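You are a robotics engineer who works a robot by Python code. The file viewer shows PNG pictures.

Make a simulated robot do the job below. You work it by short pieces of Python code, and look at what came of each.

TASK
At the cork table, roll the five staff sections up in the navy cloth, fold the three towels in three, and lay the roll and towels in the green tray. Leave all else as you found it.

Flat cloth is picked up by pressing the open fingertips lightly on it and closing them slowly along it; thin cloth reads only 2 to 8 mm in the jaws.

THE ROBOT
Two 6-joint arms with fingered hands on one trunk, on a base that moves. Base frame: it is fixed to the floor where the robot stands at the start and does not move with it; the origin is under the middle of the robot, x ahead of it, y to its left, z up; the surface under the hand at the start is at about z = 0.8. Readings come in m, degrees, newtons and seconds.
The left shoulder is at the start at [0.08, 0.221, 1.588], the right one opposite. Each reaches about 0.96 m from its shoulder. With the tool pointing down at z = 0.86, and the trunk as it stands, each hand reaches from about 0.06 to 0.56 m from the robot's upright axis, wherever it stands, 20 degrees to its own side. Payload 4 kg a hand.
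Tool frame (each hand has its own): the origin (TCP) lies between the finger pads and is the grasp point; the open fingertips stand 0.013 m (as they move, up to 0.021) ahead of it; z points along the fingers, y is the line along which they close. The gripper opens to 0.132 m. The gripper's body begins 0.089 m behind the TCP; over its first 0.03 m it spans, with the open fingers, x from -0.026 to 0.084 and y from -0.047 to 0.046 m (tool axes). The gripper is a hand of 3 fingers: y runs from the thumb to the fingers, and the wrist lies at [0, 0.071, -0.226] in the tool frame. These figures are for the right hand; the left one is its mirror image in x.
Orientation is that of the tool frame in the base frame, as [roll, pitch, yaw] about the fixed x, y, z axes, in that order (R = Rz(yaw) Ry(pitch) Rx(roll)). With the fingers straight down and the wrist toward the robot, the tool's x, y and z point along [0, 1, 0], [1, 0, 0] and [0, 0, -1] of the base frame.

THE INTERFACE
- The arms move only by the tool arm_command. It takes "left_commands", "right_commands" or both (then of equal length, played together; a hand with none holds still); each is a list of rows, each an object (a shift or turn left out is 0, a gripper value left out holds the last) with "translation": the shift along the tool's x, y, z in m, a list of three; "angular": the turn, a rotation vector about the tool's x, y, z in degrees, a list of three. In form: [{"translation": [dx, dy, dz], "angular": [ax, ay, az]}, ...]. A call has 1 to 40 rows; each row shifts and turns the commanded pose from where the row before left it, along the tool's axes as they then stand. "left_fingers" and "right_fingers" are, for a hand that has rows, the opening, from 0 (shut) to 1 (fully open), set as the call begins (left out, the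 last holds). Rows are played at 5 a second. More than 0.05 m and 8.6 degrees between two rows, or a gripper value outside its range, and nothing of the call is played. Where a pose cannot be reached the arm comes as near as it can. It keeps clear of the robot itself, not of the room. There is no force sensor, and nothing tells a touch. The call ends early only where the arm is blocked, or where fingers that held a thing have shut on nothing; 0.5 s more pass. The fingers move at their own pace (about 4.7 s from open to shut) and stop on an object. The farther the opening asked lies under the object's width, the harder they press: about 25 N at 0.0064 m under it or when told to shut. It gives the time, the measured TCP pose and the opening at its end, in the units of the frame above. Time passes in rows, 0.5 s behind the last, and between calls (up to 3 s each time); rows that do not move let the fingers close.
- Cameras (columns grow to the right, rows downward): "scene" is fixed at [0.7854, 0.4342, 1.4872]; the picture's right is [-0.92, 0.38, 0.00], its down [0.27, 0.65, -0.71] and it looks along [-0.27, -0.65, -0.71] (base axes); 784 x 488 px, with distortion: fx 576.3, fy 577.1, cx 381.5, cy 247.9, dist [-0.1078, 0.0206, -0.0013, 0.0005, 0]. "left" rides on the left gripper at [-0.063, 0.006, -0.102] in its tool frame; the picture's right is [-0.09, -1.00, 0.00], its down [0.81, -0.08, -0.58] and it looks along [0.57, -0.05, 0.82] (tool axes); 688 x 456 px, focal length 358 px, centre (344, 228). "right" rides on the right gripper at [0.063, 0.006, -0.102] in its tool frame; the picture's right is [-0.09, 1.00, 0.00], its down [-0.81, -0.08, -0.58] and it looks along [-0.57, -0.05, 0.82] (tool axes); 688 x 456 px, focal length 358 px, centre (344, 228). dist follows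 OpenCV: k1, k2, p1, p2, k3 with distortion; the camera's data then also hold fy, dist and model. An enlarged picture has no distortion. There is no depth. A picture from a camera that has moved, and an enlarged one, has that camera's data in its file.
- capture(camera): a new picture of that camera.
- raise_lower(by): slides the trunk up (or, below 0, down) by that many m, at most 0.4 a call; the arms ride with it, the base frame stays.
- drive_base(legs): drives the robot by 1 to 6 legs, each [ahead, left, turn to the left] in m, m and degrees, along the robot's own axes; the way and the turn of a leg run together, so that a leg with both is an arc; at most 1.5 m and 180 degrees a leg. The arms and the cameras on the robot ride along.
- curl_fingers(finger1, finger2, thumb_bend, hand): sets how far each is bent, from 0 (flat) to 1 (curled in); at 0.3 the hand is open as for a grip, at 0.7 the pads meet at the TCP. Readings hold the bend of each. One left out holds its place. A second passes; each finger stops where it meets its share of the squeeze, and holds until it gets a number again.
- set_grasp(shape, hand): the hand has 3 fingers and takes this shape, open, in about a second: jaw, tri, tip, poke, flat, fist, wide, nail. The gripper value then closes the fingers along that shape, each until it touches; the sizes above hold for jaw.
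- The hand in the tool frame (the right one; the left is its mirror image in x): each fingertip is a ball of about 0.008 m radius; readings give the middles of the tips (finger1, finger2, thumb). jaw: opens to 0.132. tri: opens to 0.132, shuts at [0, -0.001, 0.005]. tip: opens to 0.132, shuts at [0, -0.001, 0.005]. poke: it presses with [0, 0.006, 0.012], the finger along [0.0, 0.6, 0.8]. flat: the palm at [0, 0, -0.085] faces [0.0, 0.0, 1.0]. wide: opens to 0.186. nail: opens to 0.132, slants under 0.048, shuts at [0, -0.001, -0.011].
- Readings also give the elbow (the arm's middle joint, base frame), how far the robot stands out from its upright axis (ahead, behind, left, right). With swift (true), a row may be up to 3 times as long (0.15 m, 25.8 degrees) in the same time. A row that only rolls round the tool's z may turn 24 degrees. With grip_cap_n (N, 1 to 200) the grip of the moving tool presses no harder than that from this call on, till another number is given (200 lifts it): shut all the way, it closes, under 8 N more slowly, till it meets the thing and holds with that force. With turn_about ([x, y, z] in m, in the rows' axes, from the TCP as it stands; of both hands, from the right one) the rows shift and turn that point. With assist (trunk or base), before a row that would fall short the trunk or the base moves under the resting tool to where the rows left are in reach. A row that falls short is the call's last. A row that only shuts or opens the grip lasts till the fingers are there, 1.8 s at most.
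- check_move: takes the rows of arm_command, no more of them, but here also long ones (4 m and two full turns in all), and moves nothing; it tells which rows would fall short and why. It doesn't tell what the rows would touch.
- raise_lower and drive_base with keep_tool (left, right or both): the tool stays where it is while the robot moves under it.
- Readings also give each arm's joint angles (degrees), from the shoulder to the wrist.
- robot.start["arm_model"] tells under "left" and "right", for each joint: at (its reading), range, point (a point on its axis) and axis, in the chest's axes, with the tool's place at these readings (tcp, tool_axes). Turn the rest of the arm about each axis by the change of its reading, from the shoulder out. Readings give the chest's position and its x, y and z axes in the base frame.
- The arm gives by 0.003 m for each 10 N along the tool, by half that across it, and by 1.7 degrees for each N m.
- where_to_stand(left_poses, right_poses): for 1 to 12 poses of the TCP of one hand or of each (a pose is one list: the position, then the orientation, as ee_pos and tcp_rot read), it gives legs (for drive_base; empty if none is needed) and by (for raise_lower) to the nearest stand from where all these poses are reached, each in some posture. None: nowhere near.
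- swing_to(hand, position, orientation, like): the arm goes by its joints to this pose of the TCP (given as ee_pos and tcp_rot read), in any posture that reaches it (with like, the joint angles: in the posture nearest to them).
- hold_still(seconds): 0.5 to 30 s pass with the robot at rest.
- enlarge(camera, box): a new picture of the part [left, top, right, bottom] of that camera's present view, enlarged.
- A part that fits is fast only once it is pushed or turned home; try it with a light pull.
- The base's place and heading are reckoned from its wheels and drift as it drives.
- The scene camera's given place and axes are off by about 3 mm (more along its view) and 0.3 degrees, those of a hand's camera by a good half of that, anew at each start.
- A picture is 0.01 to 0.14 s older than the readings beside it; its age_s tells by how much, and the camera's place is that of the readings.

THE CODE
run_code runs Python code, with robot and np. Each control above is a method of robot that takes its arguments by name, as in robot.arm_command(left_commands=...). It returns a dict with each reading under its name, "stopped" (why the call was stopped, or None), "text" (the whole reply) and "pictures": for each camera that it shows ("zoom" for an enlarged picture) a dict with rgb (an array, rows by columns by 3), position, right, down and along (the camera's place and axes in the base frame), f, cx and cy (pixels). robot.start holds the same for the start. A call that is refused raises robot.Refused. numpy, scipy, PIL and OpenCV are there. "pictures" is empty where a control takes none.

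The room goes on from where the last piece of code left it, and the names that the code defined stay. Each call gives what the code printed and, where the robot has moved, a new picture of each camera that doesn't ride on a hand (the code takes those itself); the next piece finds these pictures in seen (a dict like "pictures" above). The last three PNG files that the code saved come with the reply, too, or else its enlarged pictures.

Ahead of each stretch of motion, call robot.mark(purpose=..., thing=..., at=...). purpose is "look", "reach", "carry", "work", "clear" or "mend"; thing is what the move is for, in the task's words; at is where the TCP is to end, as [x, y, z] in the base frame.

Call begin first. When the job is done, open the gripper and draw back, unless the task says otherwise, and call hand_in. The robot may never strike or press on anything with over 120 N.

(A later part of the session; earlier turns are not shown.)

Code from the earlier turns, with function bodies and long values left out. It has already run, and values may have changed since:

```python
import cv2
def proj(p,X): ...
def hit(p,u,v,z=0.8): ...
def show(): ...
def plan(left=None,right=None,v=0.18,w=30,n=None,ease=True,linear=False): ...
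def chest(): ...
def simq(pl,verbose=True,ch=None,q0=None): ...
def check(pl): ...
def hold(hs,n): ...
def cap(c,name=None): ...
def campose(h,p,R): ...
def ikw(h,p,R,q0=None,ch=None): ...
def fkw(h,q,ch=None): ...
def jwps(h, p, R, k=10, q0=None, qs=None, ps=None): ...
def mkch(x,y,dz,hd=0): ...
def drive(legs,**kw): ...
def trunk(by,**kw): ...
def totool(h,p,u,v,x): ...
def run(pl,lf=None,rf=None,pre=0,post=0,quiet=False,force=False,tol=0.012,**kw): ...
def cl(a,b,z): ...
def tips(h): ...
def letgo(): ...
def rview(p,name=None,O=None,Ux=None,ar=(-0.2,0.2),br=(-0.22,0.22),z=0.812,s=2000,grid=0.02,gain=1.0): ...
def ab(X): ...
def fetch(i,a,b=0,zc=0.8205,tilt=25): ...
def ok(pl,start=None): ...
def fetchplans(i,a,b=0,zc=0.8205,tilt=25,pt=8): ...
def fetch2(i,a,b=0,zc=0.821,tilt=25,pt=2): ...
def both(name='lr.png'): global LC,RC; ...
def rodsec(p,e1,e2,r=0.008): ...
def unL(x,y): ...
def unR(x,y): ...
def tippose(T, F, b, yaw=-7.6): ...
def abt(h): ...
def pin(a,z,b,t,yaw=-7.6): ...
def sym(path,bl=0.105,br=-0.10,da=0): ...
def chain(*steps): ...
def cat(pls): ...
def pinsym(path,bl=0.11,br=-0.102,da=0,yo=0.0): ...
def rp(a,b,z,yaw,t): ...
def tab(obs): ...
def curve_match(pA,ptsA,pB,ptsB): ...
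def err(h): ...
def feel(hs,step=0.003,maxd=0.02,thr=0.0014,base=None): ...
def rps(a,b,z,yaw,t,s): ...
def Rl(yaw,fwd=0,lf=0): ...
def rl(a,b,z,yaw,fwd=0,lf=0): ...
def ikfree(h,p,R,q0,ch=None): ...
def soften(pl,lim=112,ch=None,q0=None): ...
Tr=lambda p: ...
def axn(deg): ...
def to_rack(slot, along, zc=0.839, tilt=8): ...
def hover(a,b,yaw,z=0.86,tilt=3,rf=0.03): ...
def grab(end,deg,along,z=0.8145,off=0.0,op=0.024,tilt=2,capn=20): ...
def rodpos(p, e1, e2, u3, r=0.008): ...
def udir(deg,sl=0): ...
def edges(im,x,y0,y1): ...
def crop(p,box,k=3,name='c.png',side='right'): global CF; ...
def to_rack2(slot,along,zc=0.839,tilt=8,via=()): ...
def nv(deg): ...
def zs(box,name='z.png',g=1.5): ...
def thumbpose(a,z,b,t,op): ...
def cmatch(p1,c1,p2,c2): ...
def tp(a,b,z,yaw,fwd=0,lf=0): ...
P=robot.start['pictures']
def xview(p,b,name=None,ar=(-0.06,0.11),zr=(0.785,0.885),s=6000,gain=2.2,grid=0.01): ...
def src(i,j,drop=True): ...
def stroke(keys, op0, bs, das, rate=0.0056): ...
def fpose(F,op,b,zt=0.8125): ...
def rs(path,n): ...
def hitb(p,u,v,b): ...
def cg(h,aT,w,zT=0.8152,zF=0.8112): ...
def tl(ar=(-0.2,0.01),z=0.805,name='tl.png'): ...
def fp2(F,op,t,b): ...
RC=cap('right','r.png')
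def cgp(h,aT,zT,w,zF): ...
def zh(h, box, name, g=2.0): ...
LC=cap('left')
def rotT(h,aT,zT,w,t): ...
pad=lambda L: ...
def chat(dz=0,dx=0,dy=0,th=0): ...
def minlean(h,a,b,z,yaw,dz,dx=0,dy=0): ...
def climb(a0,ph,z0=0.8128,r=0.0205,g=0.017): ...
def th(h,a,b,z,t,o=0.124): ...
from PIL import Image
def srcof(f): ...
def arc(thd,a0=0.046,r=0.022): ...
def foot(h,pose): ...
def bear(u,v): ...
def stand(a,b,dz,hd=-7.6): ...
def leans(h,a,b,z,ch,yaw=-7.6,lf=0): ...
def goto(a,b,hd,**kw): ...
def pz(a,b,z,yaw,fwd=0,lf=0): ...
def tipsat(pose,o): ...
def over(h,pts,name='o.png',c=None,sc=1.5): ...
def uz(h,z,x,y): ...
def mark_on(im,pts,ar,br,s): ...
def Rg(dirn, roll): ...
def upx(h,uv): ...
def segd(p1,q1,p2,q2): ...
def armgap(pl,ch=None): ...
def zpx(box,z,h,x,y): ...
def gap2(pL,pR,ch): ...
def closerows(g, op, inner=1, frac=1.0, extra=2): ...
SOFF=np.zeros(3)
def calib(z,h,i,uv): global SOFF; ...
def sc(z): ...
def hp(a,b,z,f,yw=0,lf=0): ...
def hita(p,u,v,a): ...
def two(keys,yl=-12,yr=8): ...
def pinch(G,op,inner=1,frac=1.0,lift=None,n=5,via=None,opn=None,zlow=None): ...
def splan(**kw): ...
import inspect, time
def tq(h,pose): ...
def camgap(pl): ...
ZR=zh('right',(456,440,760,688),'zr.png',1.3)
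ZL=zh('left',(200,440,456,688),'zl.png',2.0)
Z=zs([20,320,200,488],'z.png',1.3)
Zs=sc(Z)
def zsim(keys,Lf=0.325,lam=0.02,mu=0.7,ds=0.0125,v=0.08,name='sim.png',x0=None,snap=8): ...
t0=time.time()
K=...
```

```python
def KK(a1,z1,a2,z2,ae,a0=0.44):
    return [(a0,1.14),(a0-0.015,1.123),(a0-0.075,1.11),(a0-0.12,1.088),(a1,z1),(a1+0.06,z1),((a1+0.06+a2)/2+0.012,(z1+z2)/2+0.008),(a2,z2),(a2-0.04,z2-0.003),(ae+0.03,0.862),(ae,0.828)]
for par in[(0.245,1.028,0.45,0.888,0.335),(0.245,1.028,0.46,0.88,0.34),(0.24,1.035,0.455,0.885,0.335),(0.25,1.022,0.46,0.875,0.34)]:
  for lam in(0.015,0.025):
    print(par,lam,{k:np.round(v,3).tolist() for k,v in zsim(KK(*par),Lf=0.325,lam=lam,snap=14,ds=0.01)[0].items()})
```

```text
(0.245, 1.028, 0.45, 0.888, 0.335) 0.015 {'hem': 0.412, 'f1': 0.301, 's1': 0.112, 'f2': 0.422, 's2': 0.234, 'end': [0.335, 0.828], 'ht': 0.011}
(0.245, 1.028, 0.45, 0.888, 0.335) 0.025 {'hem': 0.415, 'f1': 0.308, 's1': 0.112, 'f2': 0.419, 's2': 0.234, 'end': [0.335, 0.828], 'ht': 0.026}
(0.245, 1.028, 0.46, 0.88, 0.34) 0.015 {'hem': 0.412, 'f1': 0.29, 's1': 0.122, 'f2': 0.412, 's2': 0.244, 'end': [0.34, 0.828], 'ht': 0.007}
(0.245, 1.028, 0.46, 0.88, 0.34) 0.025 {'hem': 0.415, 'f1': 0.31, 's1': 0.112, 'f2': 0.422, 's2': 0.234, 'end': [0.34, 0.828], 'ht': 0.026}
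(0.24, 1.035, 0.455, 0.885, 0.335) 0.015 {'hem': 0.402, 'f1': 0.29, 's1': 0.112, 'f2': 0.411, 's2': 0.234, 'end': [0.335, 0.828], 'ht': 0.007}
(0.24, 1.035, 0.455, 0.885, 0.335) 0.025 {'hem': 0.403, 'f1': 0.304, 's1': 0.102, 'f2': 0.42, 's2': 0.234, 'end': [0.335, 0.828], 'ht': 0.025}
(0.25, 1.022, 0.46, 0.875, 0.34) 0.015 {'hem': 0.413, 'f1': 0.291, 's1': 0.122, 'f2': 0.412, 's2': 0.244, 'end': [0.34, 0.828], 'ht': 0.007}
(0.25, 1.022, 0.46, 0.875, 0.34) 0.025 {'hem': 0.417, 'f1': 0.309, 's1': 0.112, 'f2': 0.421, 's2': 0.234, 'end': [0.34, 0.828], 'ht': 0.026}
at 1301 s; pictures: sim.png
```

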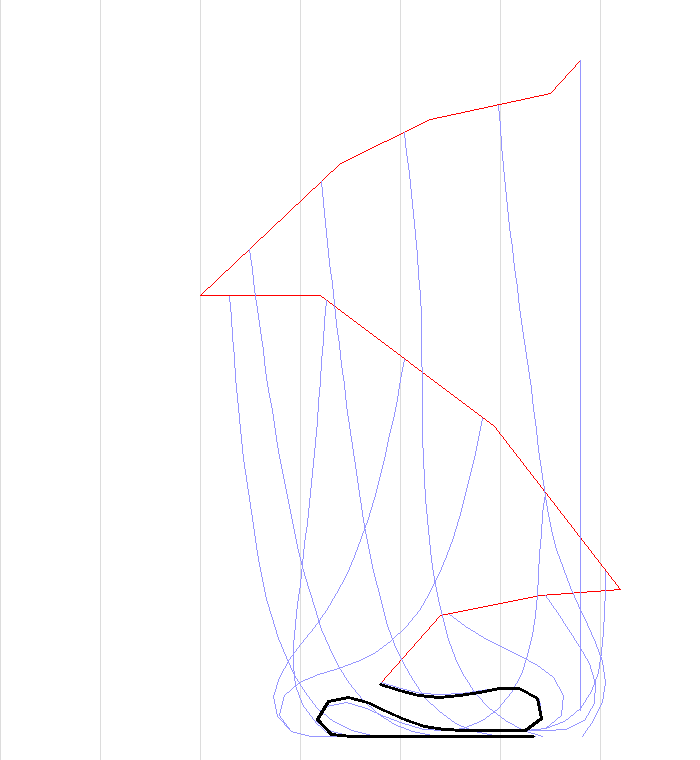

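```python
BL,BR=0.228,-0.007
pl=splan(**two([(0.43,1.145,62),(0.415,1.123,61),(0.358,1.11,60),(0.313,1.088,58),(0.238,1.022,53)],-5,10),v=0.09)
simq(pl);print(ok(pl),armgap(pl))
robot.mark(purpose='work',thing='white towel',at=pl['left'][-1][0].round(3).tolist())
run(pl)
Z=zs([60,300,360,488],'z.png',1.4);both('lr.png')
```

```text
left n 18 maxerr 0.0002@16 qmin [  13.   -8.    0.  105.    5. -107.  -23.] qmax [  20.   21.    0.  123.    7. -103.  -14.] maxstep 3.0 end elbow/wrist [[0.31, 0.32, 1.11], [0.63, 0.38, 1.22]]
right n 18 maxerr 0.0002@1 qmin [ -43.    5.    0.   91.   -8. -104.   17.] qmax [-30.  30.   0. 109.  -7. -99.  31.] maxstep 3.0 end elbow/wrist [[0.33, -0.08, 1.11], [0.59, 0.11, 1.22]]
OK 0.257
t 1305.3 stopped None base [0.2173, 0.1099, -7.5] chest z 1.4832
  left [0.761 0.355 1.024] [127.1, -0.3, 77.3] w 0.0089 q [20.0, -8.4, 0.0, 123.5, 5.3, -103.1, -23.4] err [-0.2  0.2 -0.9]
  right [0.731 0.119 1.024] [126.8, 0.1, 92.5] w 0.0074 q [-43.3, 5.3, 0.0, 108.4, -7.5, -102.5, 30.9] err [ 0.8 -0.9 -0.9]
at 1306 s; pictures: scene, z.png, lr.png
```

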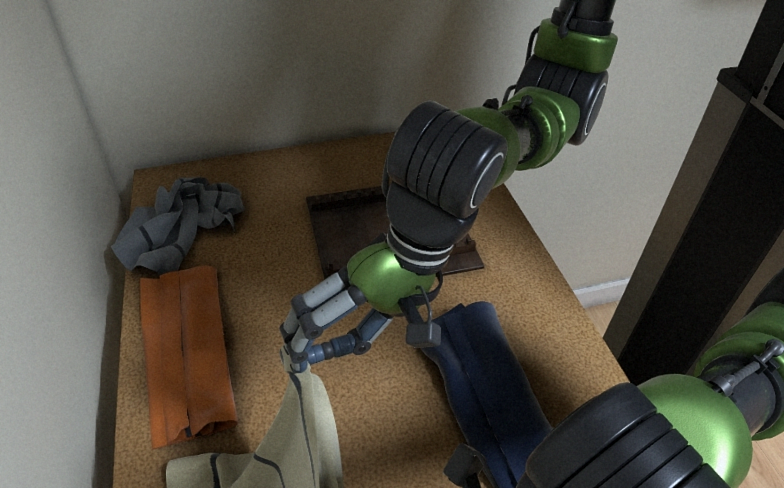

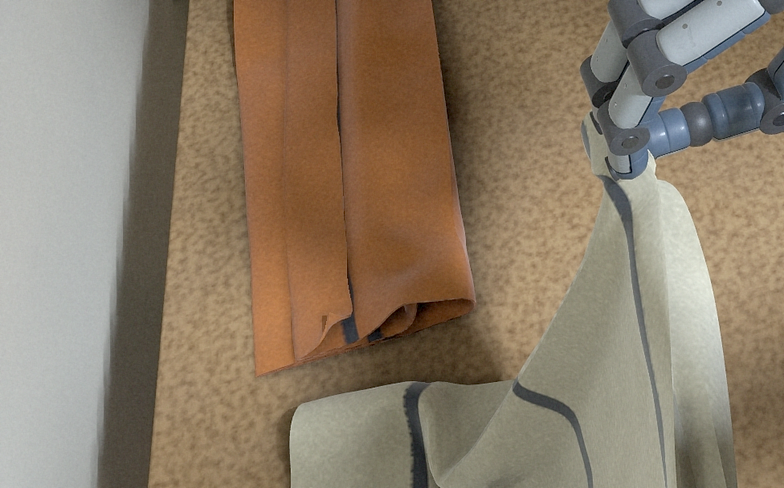

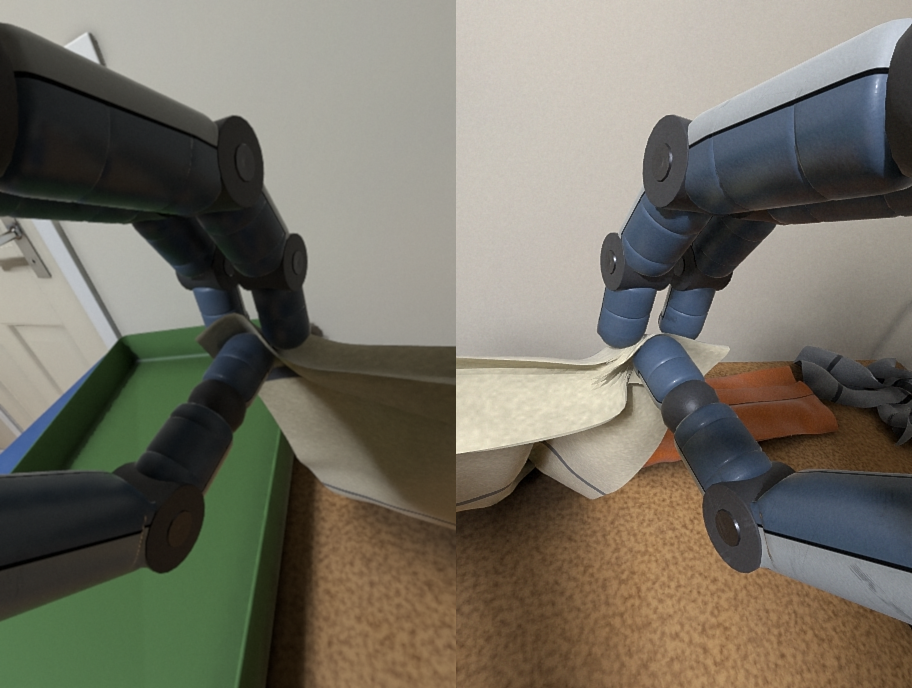

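```python
Zs=sc(Z)
for uv in[(295,407),(291,486),(418,383),(421,486),(440,480)]: print(uv,ab(hit(Zs,*uv,0.804)).round(3))
ZR=zh('right',(456,400,700,560),'zr.png',1.5)
ZL=zh('left',(230,400,456,560),'zl.png',2.0)
print(tab([(Zs,517,388),(RC,*unR(600,497))]))
```

```text
(295, 407) [ 0.423 -0.042  0.804]
(291, 486) [ 0.425 -0.002  0.804]
(418, 383) [ 0.363 -0.039  0.804]
(421, 486) [0.364 0.014 0.804]
(440, 480) [0.355 0.013 0.804]
(array([ 0.319, -0.039,  0.783]), np.float64(0.0049))
at 1306 s; pictures: zr.png, zl.png
```

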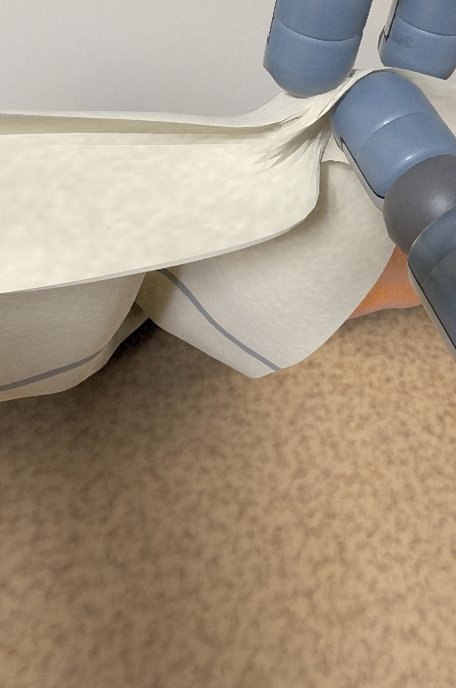

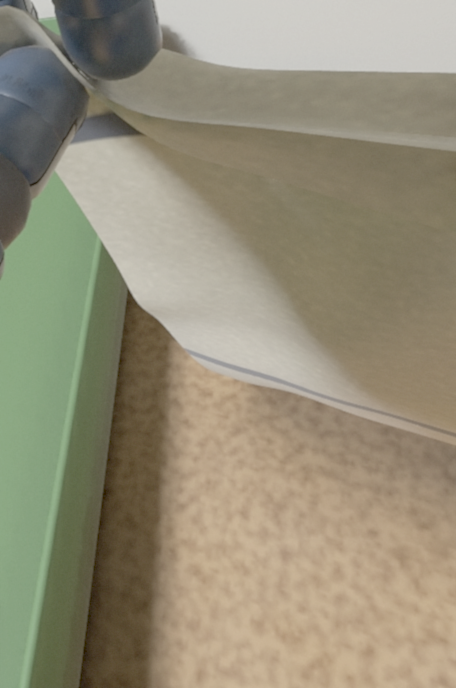

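```python
print(leans('right',0.463,BR,0.882,chest(),2.4),leans('right',0.455,BR,0.882,chest(),8))
pl=plan(**two([(0.305,1.022,52),(0.395,0.958,52),(0.46,0.878,56)],-5,10),v=0.09)
simq(pl);print(ok(pl),armgap(pl))
```

```text
None None
left n 19 maxerr 0.0001@0 qmin [  12.   -7.    0.   58.    4. -104.  -22.] qmax [ 19.  24.   0. 122.   5. -66. -18.] maxstep 5.0 end elbow/wrist [[0.51, 0.33, 1.15], [0.84, 0.36, 1.07]]
right n 19 maxerr 0.0001@0 qmin [ -42.    6.    0.   30.   -7. -103.   20.] qmax [-28.  40.   0. 108.  -4. -55.  30.] maxstep 8.0 end elbow/wrist [[0.51, -0.02, 1.22], [0.8, 0.08, 1.07]]
OK 0.257
at 1306 s; pictures: scene
```

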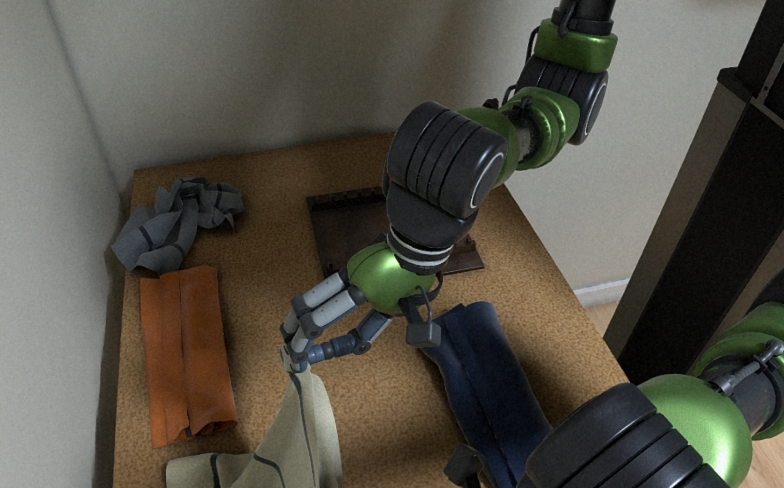

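```python
robot.mark(purpose='work',thing='white towel',at=pl['left'][-1][0].round(3).tolist())
run(pl)
Z=zs([60,300,360,488],'z.png',1.4);both('lr.png')
```

```text
t 1310.6 stopped None base [0.2173, 0.1099, -7.5] chest z 1.481
  left [0.981 0.326 0.88 ] [124.0, 0.0, 77.4] w 0.0089 q [12.1, 22.3, 0.0, 60.3, 5.0, -67.2, -18.4] err [-0.4  0.6 -0.8]
  right [0.952 0.091 0.881] [124.1, -0.2, 92.3] w 0.0074 q [-28.5, 37.5, 0.0, 35.1, -5.8, -57.3, 21.1] err [ 1.2 -0.4  0.3]
at 1311 s; pictures: scene, z.png, lr.png
```

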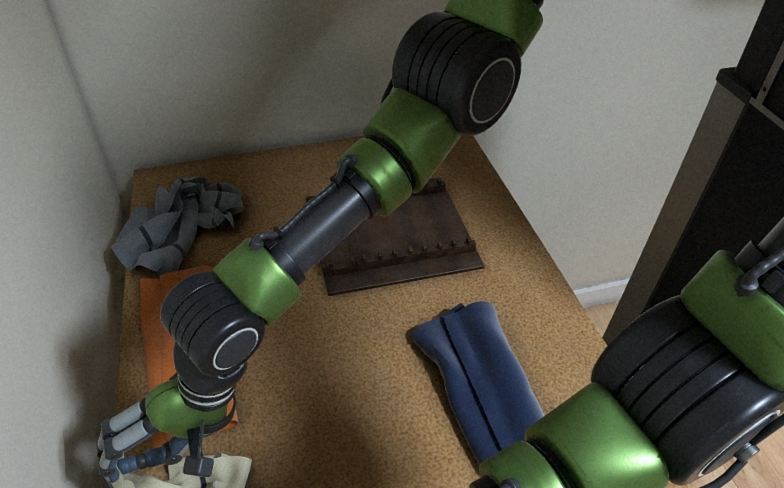

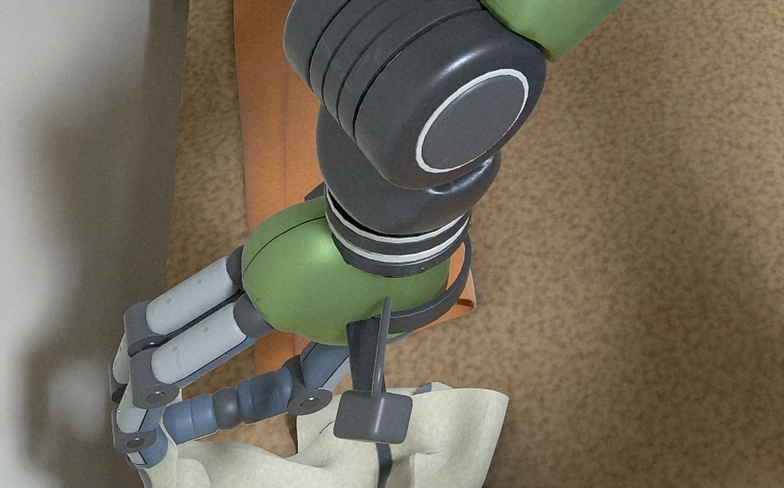

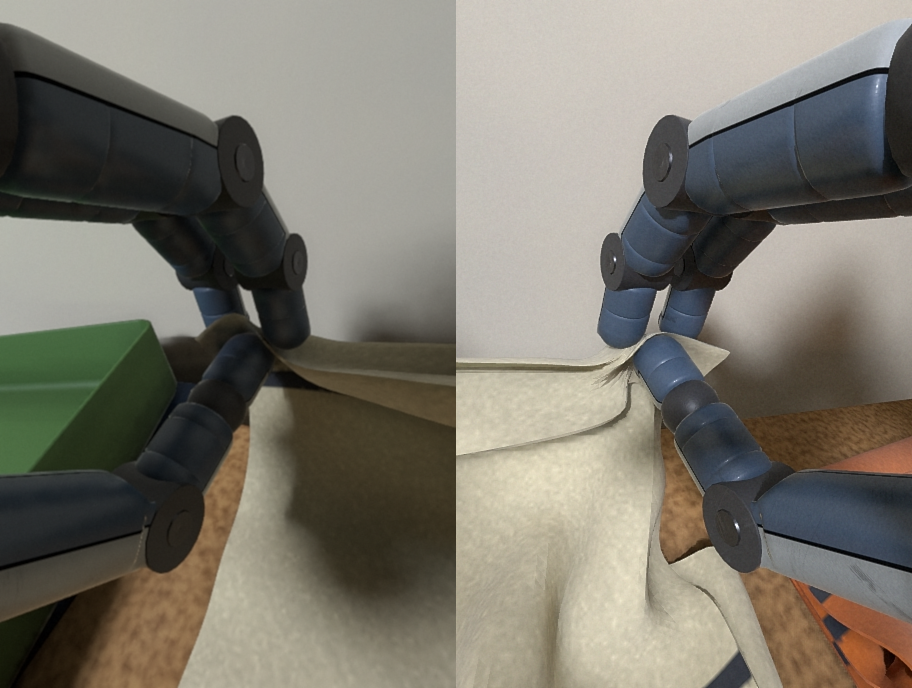

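```python
Zs=sc(Z)
for uv,z in[((507,397),0.812),((484,484),0.812),((385,455),0.81),((298,417),0.804),((425,386),0.804)]: print(uv,ab(hit(Zs,*uv,z)).round(3))
print('R cam corner',ab(hit(RC,*unR(716,546),0.804)).round(3),'stripe',ab(hit(RC,*unR(740,655),0.812)).round(3))
print('L edge',ab(hit(LC,*unL(182,686),0.812)).round(3))
```

```text
(507, 397) [ 0.319 -0.016  0.812]
(484, 484) [0.334 0.024 0.812]
(385, 455) [ 0.379 -0.003  0.81 ]
(298, 417) [ 0.421 -0.036  0.804]
(425, 386) [ 0.359 -0.036  0.804]
R cam corner [ 0.422 -0.039  0.804] stripe [ 0.386 -0.027  0.812]
L edge [0.379 0.234 0.812]
at 1311 s; pictures: none, as the robot has not moved
```

```python
pl=plan(**two([(0.42,0.877,50),(0.38,0.868,42),(0.349,0.853,36),(0.349,0.829,34)],-5,10),v=0.07,w=14)
simq(pl);print(ok(pl),armgap(pl))
robot.mark(purpose='work',thing='white towel',at=pl['left'][-1][0].round(3).tolist())
run(pl)
Z=zs([120,380,320,488],'z.png',1.4);both('lr.png')
```

```text
left n 13 maxerr 0.0002@9 qmin [ 12.  15.   0.  60.  -2. -92. -18.] qmax [ 12.  23.   0.  74.   5. -68. -17.] maxstep 3.0 end elbow/wrist [[0.47, 0.33, 1.13], [0.81, 0.35, 1.06]]
right n 13 maxerr 0.0001@12 qmin [-31.  28.   0.  35.  -6. -85.  20.] qmax [-28.  38.   0.  54.   2. -58.  21.] maxstep 4.0 end elbow/wrist [[0.48, -0.02, 1.19], [0.77, 0.1, 1.06]]
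OK 0.249
t 1313.6 stopped None base [0.2173, 0.1099, -7.5] chest z 1.481
  left [0.872 0.34  0.833] [145.9, -0.2, 77.4] w 0.0089 q [11.9, 16.6, 0.0, 67.9, -1.9, -89.9, -16.7] err [-0.7  0.1  0.2]
  right [0.842 0.105 0.834] [145.6, -0.1, 92.7] w 0.0074 q [-31.3, 31.4, 0.0, 44.7, 2.0, -81.2, 20.6] err [ 0.1 -0.8  0.9]
at 1314 s; pictures: scene, z.png, lr.png
```

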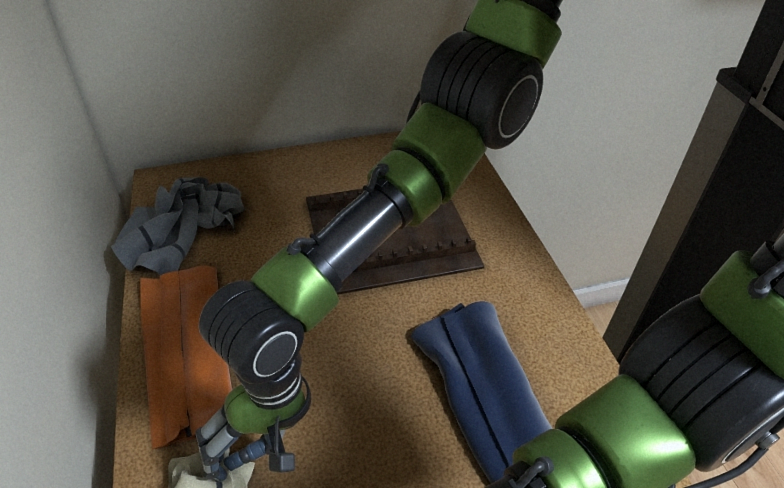

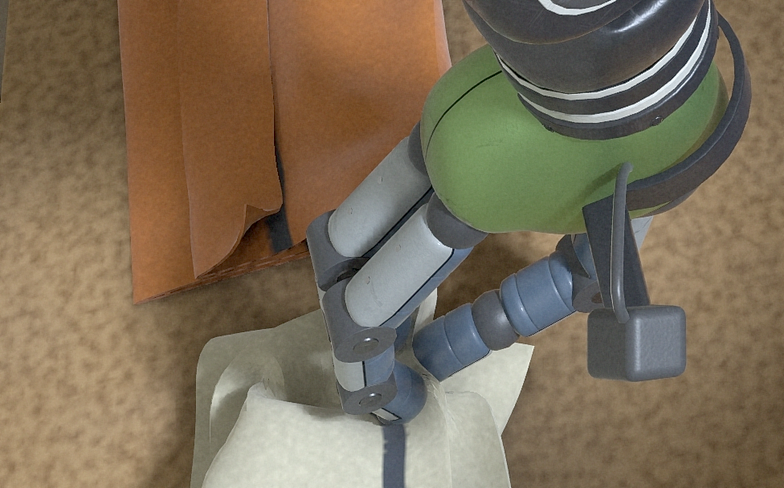

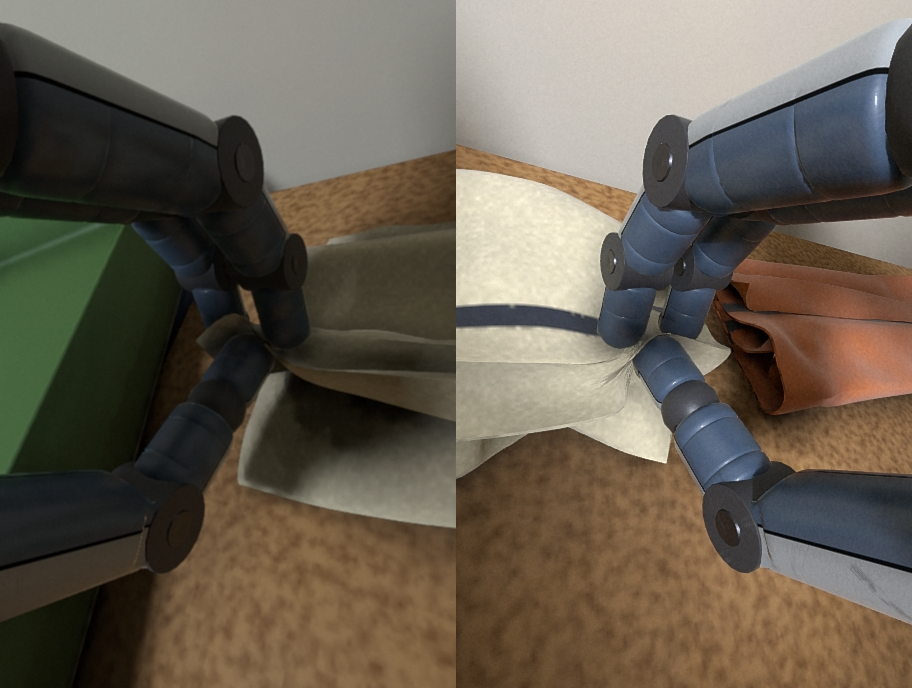

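```python
Zs=sc(Z)
for n_,xy,z in[('near fold L',(239,483),0.808),('near fold mid',(455,527),0.808),('far fold L',(310,250),0.815),('far L2',(330,238),0.804),('far mid',(455,225),0.804)]: print(n_,ab(hit(LC,*unL(*xy),z)).round(3))
for n_,xy,z in[('near fold R',(667,462),0.808),('near2',(560,428),0.808),('near3',(457,476),0.808),('strip',(457,440),0.82),('far fold',(457,170),0.825)]: print(n_,ab(hit(RC,*unR(*xy),z)).round(3))
print(tab([(Zs,533,346),(RC,*unR(667,462))]))
for uv,z in[((205,345),0.804),((250,385),0.825),((207,470),0.82),((505,480),0.82)]: print(uv,ab(hit(Zs,*uv,z)).round(3))
```

```text
near fold L [0.306 0.23  0.808]
near fold mid [0.309 0.169 0.808]
far fold L [0.409 0.225 0.815]
far L2 [0.429 0.222 0.804]
far mid [0.426 0.17  0.804]
near fold R [ 0.314 -0.014  0.808]
near2 [0.329 0.021 0.808]
near3 [0.317 0.048 0.808]
strip [0.323 0.048 0.82 ]
far fold [0.428 0.056 0.825]
(array([ 0.316, -0.017,  0.801]), np.float64(0.0007))
(205, 345) [ 0.42  -0.043  0.804]
(250, 385) [ 0.401 -0.015  0.825]
(207, 470) [0.415 0.007 0.82 ]
(505, 480) [0.327 0.033 0.82 ]
at 1314 s; pictures: none, as the robot has not moved
```

```python
p1,p2,p3=chain(dict(left=[hp(0.329,BL,0.826,36,-5)],right=[hp(0.344,BR,0.828,34,10)],n=3),
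  dict(left=[hp(0.318,BL,0.832,36,-5)],right=[hp(0.334,BR,0.835,34,10)],n=5,ease=False),
  dict(left=[hp(0.285,BL-0.005,0.85,36,-5),hp(0.22,BL-0.02,0.93,38,-5)],right=[hp(0.30,BR,0.853,34,10),hp(0.25,BR-0.06,0.93,38,6)],v=0.14))
print(ok(cat([p1,p2,p3])))
robot.mark(purpose='work',thing='white towel',at=p1['left'][-1][0].round(3).tolist())
run(p1,quiet=True)
robot.mark(purpose='clear',thing='white towel',at=p3['left'][-1][0].round(3).tolist())
run(cat([p2,p3]),0.04,0.04)
Z=zs([120,380,320,488],'z.png',1.4);both('lr.png')
```

```text
OK
t 1318.2 stopped None base [0.2172, 0.1099, -7.5] chest z 1.481
  left [0.742 0.336 0.934] [142.0, -0.2, 77.6] w 0.0409 q [13.7, -6.3, 0.0, 111.4, -0.8, -106.8, -18.8] err [-0.6 -0.5  0.1]
  right [0.735 0.058 0.934] [142.1, 0.1, 88.2] w 0.0405 q [-32.8, 7.1, 0.0, 96.3, 0.9, -105.2, 27.2] err [-0.2 -1.4 -0.3]
at 1318 s; pictures: scene, z.png, lr.png
```

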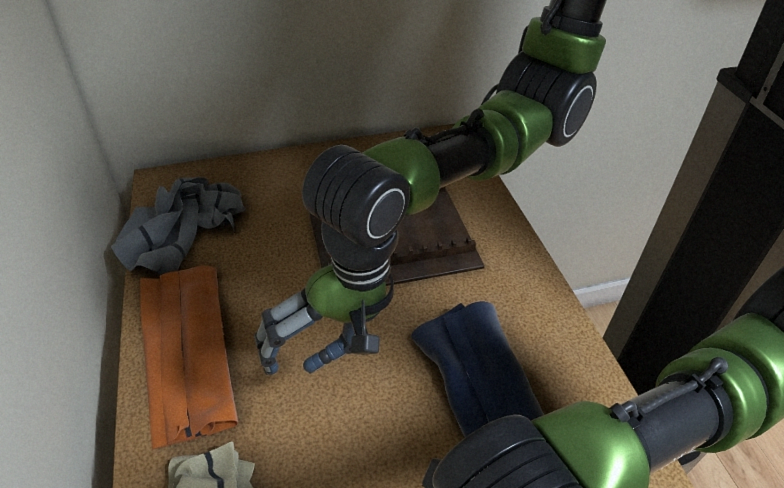

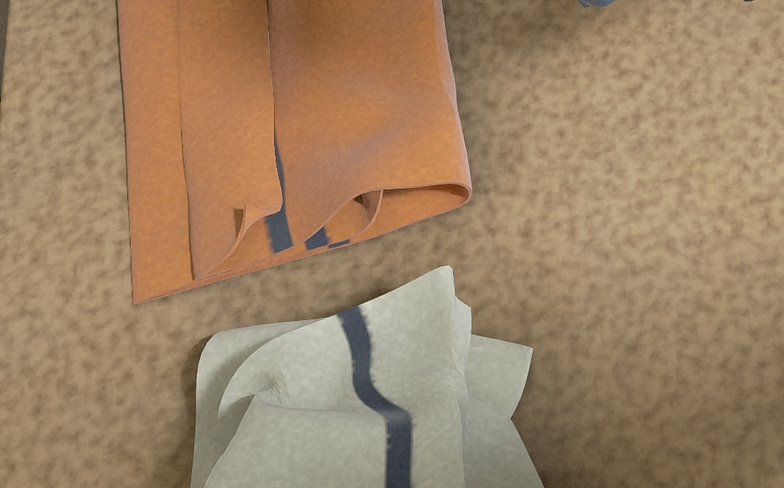

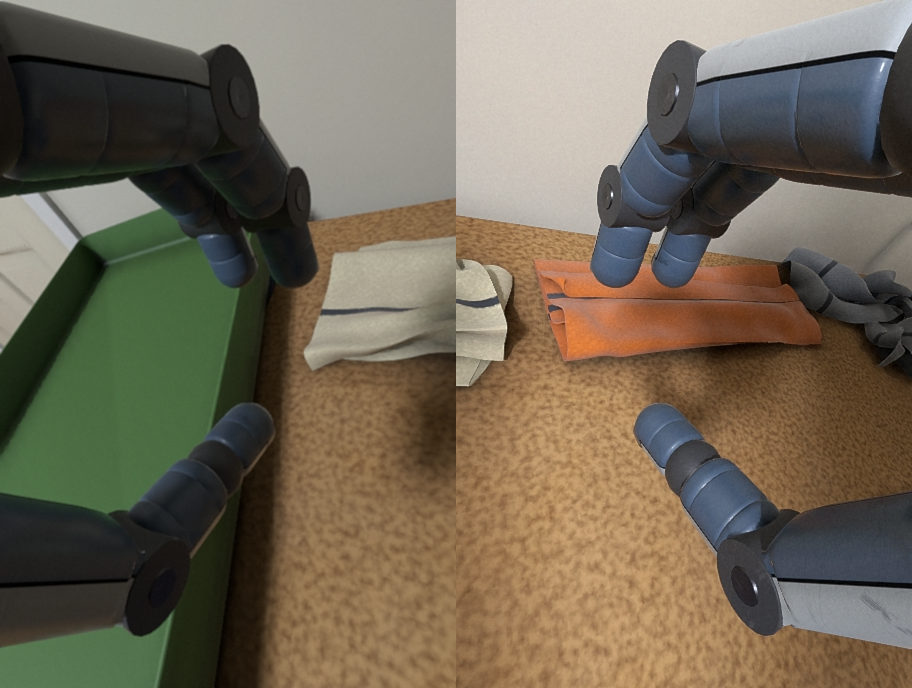

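```python
ZL=zh('left',(280,200,456,400),'zl.png',2.0)
ZR=zh('right',(456,230,600,400),'zr.png',1.3)
Z=zs([100,165,260,285],'z.png',2.0)
```

```text
at 1318 s; pictures: zl.png, zr.png, z.png
```

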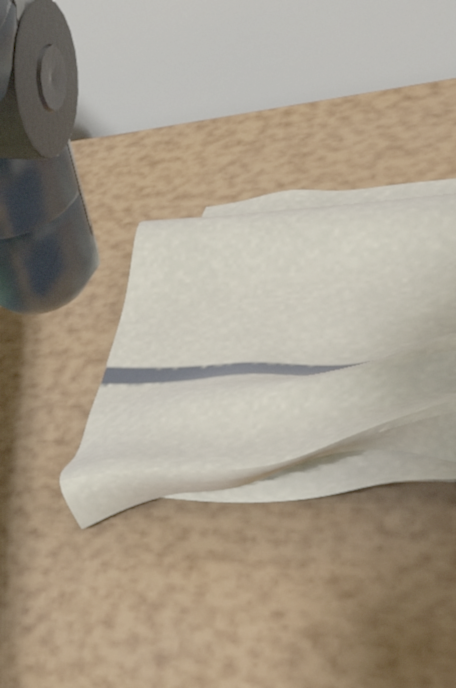

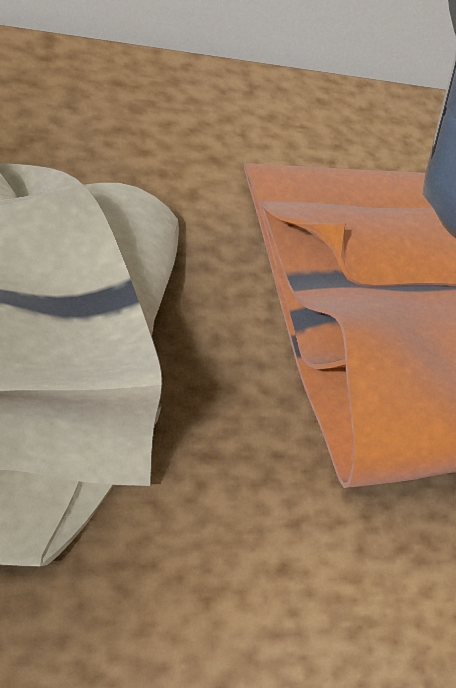

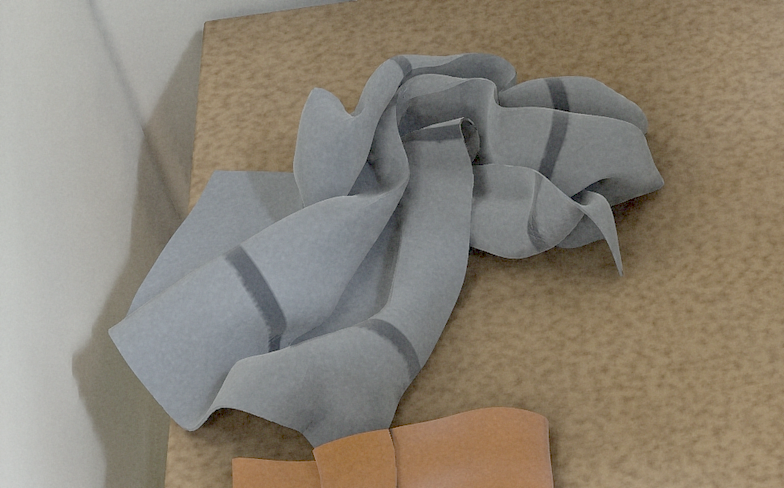

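```python
Zs=sc(Z)
for n_,uv in[('A',(325,445)),('A2',(390,428)),('h1',(190,430)),('h2',(110,330)),('B',(215,172)),('B2',(295,172)),('B3',(135,305)),('C',(622,275)),('D?',(663,185)),('D2',(645,130)),('tablecorner',(204,22))]: print(n_,[ab(hit(Zs,*uv,z)).round(3).tolist() for z in(0.803,0.83)])
ZR=zh('right',(760,220,912,400),'zr.png',2.0)
print(P.keys())
for k in P:
    if k!='scene':
        Image.fromarray(np.rot90((255*(P[k]['rgb']/255.)**(1/1.6)).astype(np.uint8),-1 if k=='left' else 1)).save('p%s.png'%k)
```

```text
A [[0.428, -0.371, 0.803], [0.42, -0.344, 0.83]]
A2 [[0.402, -0.374, 0.803], [0.396, -0.347, 0.83]]
h1 [[0.481, -0.394, 0.803], [0.471, -0.366, 0.83]]
h2 [[0.516, -0.464, 0.803], [0.506, -0.432, 0.83]]
B [[0.477, -0.559, 0.803], [0.468, -0.524, 0.83]]
B2 [[0.442, -0.55, 0.803], [0.434, -0.515, 0.83]]
B3 [[0.507, -0.477, 0.803], [0.497, -0.445, 0.83]]
C [[0.303, -0.442, 0.803], [0.301, -0.412, 0.83]]
D? [[0.28, -0.497, 0.803], [0.279, -0.465, 0.83]]
D2 [[0.285, -0.539, 0.803], [0.283, -0.505, 0.83]]
tablecorner [[0.487, -0.678, 0.803], [0.477, -0.639, 0.83]]
dict_keys(['scene', 'right', 'left'])
at 1318 s; pictures: zr.png, pright.png, pleft.png
```

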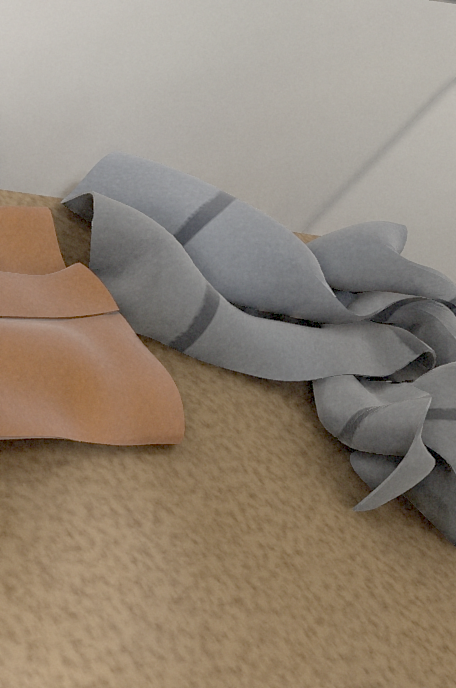

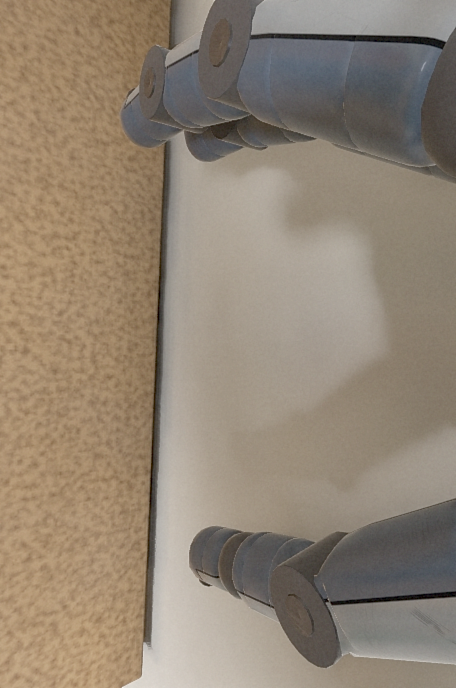

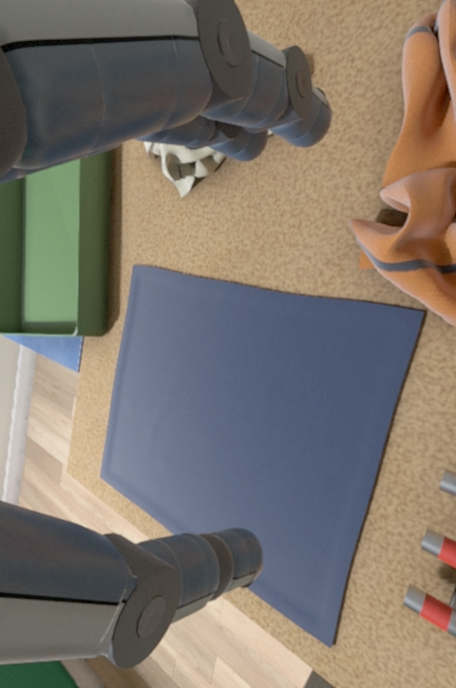

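```python
robot.mark(purpose='reach',thing='grey towel',at=cl(0.3,-0.45,0.93).round(3).tolist())
goto(-0.235,-0.275,-7.6)
show()
both('lr.png')
ZR=zh('right',(640,220,912,560),'zr.png',2.0)
```

```text
leg [ 0.038 -0.189 -0.1  ]
t 1320.3 stopped None base [0.2266, -0.0856, -7.8] chest z 1.481
  left [0.756 0.143 0.934] [142.1, -0.2, 77.4] w 0.0409 q [13.7, -6.3, 0.0, 111.3, -0.8, -106.8, -18.8] err [0. 0. 0.]
  right [ 0.749 -0.135  0.933] [142.1, 0.0, 88.0] w 0.0405 q [-32.8, 7.1, 0.0, 96.3, 0.9, -105.1, 27.2] err [0. 0. 0.]
took 2.1 [-0.238 -0.279  0.   ]
t 1320.3 stopped None base [0.2266, -0.0856, -7.8] chest z 1.481
  left [0.756 0.143 0.934] [142.1, -0.2, 77.4] w 0.0409 q [13.7, -6.3, 0.0, 111.3, -0.8, -106.8, -18.8] err [0. 0. 0.]
  right [ 0.749 -0.135  0.933] [142.1, 0.0, 88.0] w 0.0405 q [-32.8, 7.1, 0.0, 96.3, 0.9, -105.1, 27.2] err [0. 0. 0.]
at 1320 s; pictures: scene, lr.png, zr.png
```

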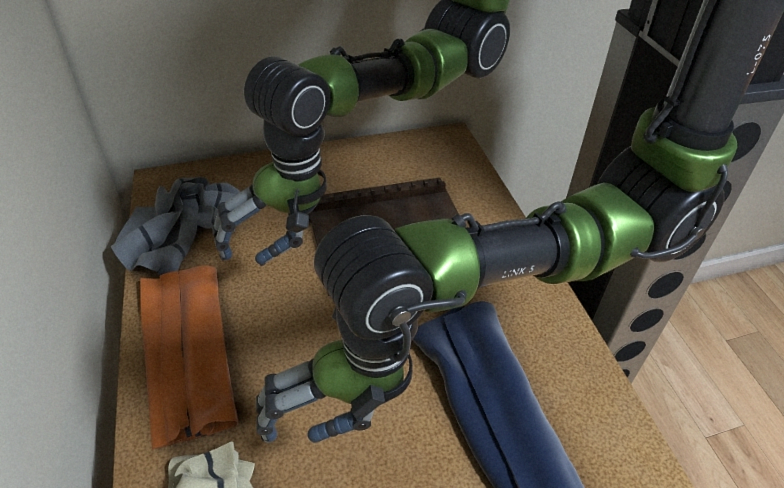

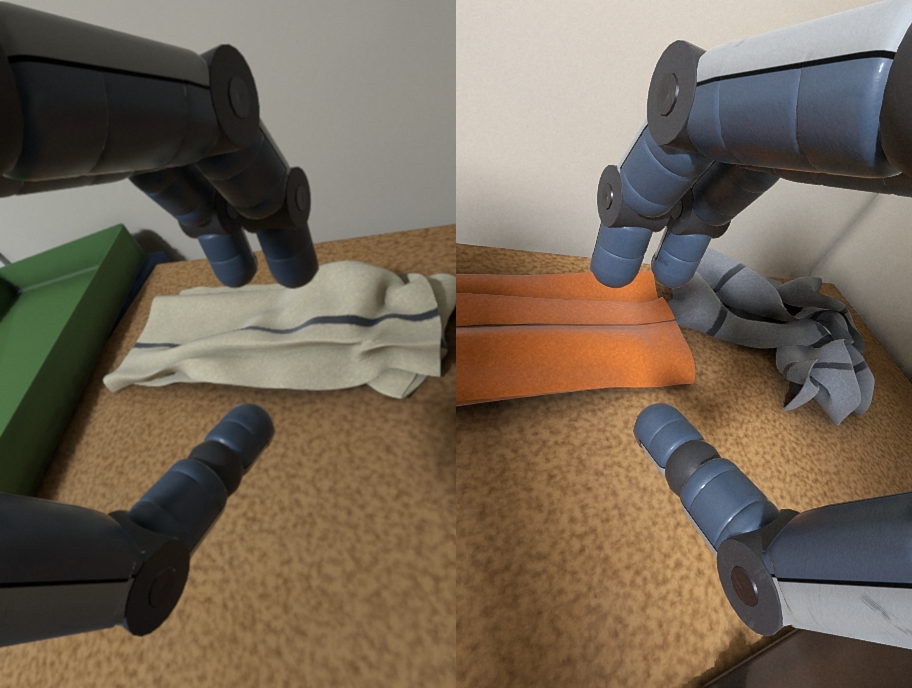

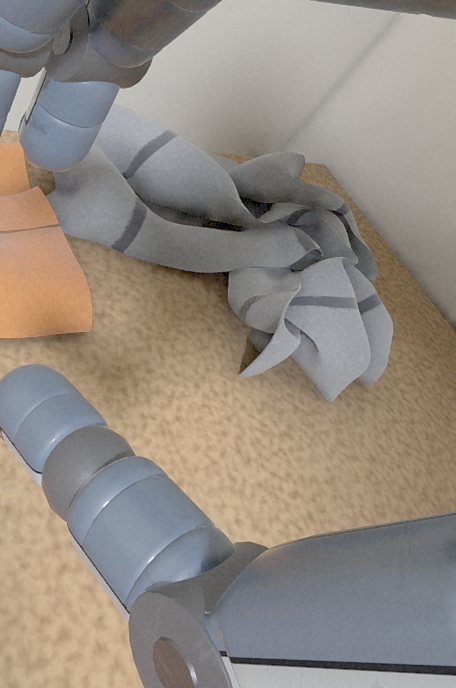

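```python
ZR=zh('right',(760,320,890,440),'zr.png',2.0)
Z=zs([180,175,290,275],'z.png',2.0)
ZL=zh('left',(90,240,456,420),'zl.png',1.6)
print(abt('right'))
print([np.round(proj(Z,t),1) for t in tips('right')])
```

```text
[[0.3097, -0.2435, 0.9471], [0.3122, -0.2678, 0.9463], [0.2657, -0.2614, 0.9133]]
[array([351.7, 411.8]), array([337. , 353.9]), array([526.8, 421.7])]
at 1320 s; pictures: zr.png, z.png, zl.png
```

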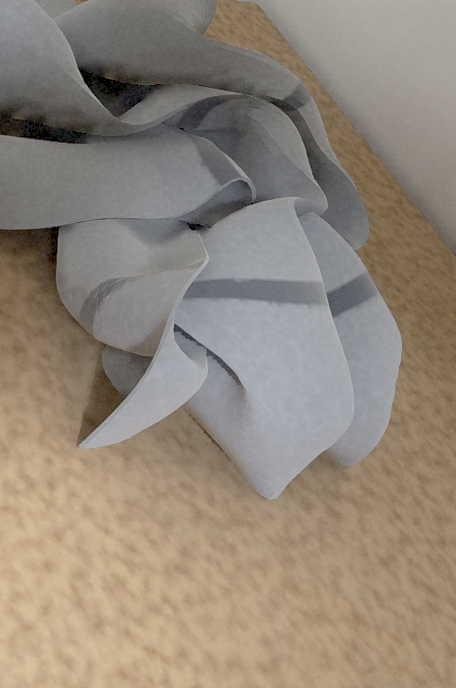

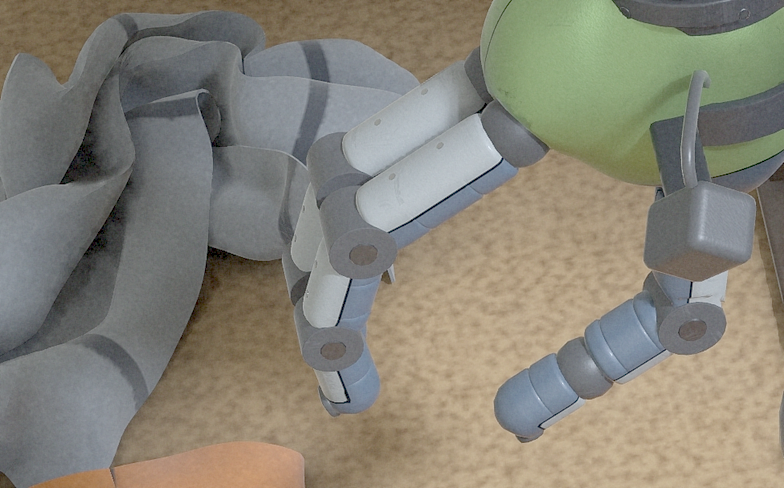

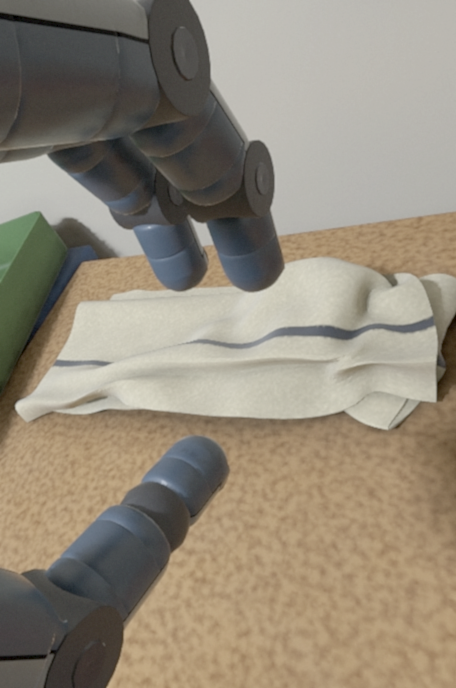

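```python
old=SOFF.copy();calib(Z,'right',2,(522,409))
ZG=dict(Zs);ZG['position']=Zs['position']-old+SOFF
for n_,s,r in[('C',(622,275),(79,445)),('crest',(585,192),(207,255)),('hem bend',(612,207),(207,370)),('D?',(663,185),(272,498)),('s3',(537,245),(125,345)),('loop',(470,122),(250,185))]:
    print(n_,tab([(ZG,*s),(ZR,*uz('right',ZR,*r))]))
for n_,uv in[('A',(325,445)),('A2',(390,428)),('stripe end',(415,372)),('B',(215,172))]: print(n_,ab(hit(ZG,*uv,0.803)).round(3))
```

```text
scene offset (a,b) -0.0008 0.0054
C (array([ 0.305, -0.432,  0.814]), np.float64(0.0023))
crest (array([ 0.31 , -0.408,  0.885]), np.float64(0.0004))
hem bend (array([ 0.303, -0.44 ,  0.849]), np.float64(0.0003))
D? (array([ 0.284, -0.495,  0.808]), np.float64(0.002))
s3 (array([ 0.343, -0.493,  0.79 ]), np.float64(0.0006))
loop (array([ 0.361, -0.514,  0.844]), np.float64(0.0031))
A [ 0.431 -0.378  0.803]
A2 [ 0.405 -0.381  0.803]
stripe end [ 0.395 -0.411  0.803]
B [ 0.481 -0.566  0.803]
at 1320 s; pictures: none, as the robot has not moved
```

```python
for fwd,lf in((0,-45),(15,-45),(15,-60),(25,-35),(0,-30),(0,-60)):
    print(fwd,lf,tq('left',tp(0.305,-0.45,0.822,-7.6,fwd,lf)))
for a,b,z,f,yw in((0.42,-0.40,0.815,10,0),(0.42,-0.40,0.815,20,0),(0.42,-0.40,0.815,30,0),(0.3,-0.56,0.96,40,0),(0.3,-0.56,0.96,30,0)):
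    print('R',a,b,z,f,tq('right',hp(a,b,z,f,yw)))
```

```text
0 -45 ([-24.0, 49.0, 0.0, 2.0, 47.0, -87.0, -13.0], np.float64(0.0481))
15 -45 ([-25.0, 41.0, 0.0, 14.0, 45.0, -77.0, -16.0], np.float64(0.0525))
15 -60 ([-21.0, 44.0, 0.0, 2.0, 54.0, -78.0, -37.0], np.float64(0.0366))
25 -35 ([-30.0, 27.0, 0.0, 44.0, 34.0, -78.0, 2.0], np.float64(0.0))
0 -30 ([-28.0, 51.0, 0.0, 4.0, 38.0, -86.0, 2.0], np.float64(0.042))
0 -60 ([-20.0, 45.0, 0.0, 2.0, 55.0, -91.0, -28.0], np.float64(0.071))
R 0.42 -0.4 0.815 10 ([-9.0, 45.0, 0.0, 22.0, 4.0, -96.0, 8.0], np.float64(0.0312))
R 0.42 -0.4 0.815 20 ([-10.0, 41.0, 0.0, 27.0, 3.0, -87.0, 9.0], np.float64(0.0001))
R 0.42 -0.4 0.815 30 ([-10.0, 28.0, 0.0, 48.0, 2.0, -86.0, 10.0], np.float64(0.0))
R 0.3 -0.56 0.96 40 ([10.0, -0.0, 0.0, 109.0, 0.0, -109.0, -10.0], np.float64(0.0))
R 0.3 -0.56 0.96 30 ([9.0, 6.0, 0.0, 104.0, -2.0, -115.0, -10.0], np.float64(0.0352))
at 1320 s; pictures: none, as the robot has not moved
```

```python
pl=splan(left=[tp(0.295,-0.36,0.885,-7.6,22,-38)],right=[hp(0.33,-0.565,0.94,48,0)],v=0.2)
simq(pl);print(ok(pl),armgap(pl),camgap(pl).min())
ch=stand(-0.238,-0.279,1.381-1.558,-7.8)
for h in pl: print(np.round(ikw(h,*pl[h][-1],None,ch)[0]))
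for fwd,lf in((0,-45),(15,-45),(15,-60),(25,-35),(0,-30),(0,-60)):
    q,e=ikw('left',*tp(0.305,-0.45,0.822,-7.6,fwd,lf),None,ch);print(fwd,lf,q.round(),round(e,4))
```

```text
left n 12 maxerr 0.0001@11 qmin [ -20.   -6.    0.   72.   -0. -110.  -18.] qmax [ 12.  16.   0. 110.  35. -99.   3.] maxstep 6.0 end elbow/wrist [[0.46, 0.06, 1.13], [0.76, -0.1, 1.08]]
right n 12 maxerr 0.0001@0 qmin [ -31.   -2.    0.   96.   -1. -105.  -11.] qmax [ 11.   7.   0. 106.   2. -95.  26.] maxstep 5.0 end elbow/wrist [[0.3, -0.32, 1.11], [0.63, -0.43, 1.15]]
OK 0.274 0.159
[ -20.   16.    0.   88.   38. -113.   12.]
[  10.    3.    0.  117.    2. -112.  -10.]
0 -45 [ -23.   39.    0.   34.   50. -102.    4.] 0.0
15 -45 [-25.  28.   0.  57.  44. -98.   4.] 0.0001
15 -60 [-21.  30.   0.  45.  54. -96. -14.] 0.0
25 -35 [-30.  23.   0.  69.  33. -95.  13.] 0.0
0 -30 [ -27.   42.    0.   36.   41. -105.   17.] 0.0
0 -60 [-20.  45.   0.  16.  58. -98. -16.] 0.01
at 1320 s; pictures: scene
```

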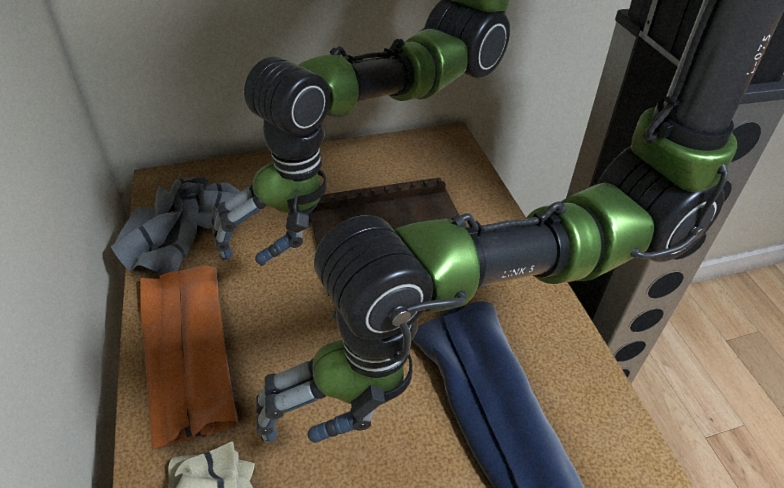

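```python
robot.mark(purpose='reach',thing='grey towel',at=pl['left'][-1][0].round(3).tolist())
run(pl,lf=0.028,quiet=True)
trunk(-0.09,keep_tool='both')
both('lr.png')
Image.fromarray((255*(np.array(Image.open('lr.png'))/255.)**(1/1.7)).astype(np.uint8)).save('lr.png')
```

```text
t 1325.6 stopped None base [0.2266, -0.0854, -7.8] chest z 1.3911
  left [ 0.744 -0.232  0.888] [153.0, 34.8, 66.1] w 0.0274 q [-19.8, 15.1, 0.0, 88.3, 37.7, -111.6, 11.2] err [0. 0. 0.]
  right [ 0.749 -0.443  0.944] [131.8, 0.1, 82.5] w 0.0405 q [10.5, 1.7, 0.0, 117.0, 1.5, -110.5, -10.1] err [0. 0. 0.]
at 1326 s; pictures: scene, lr.png
```

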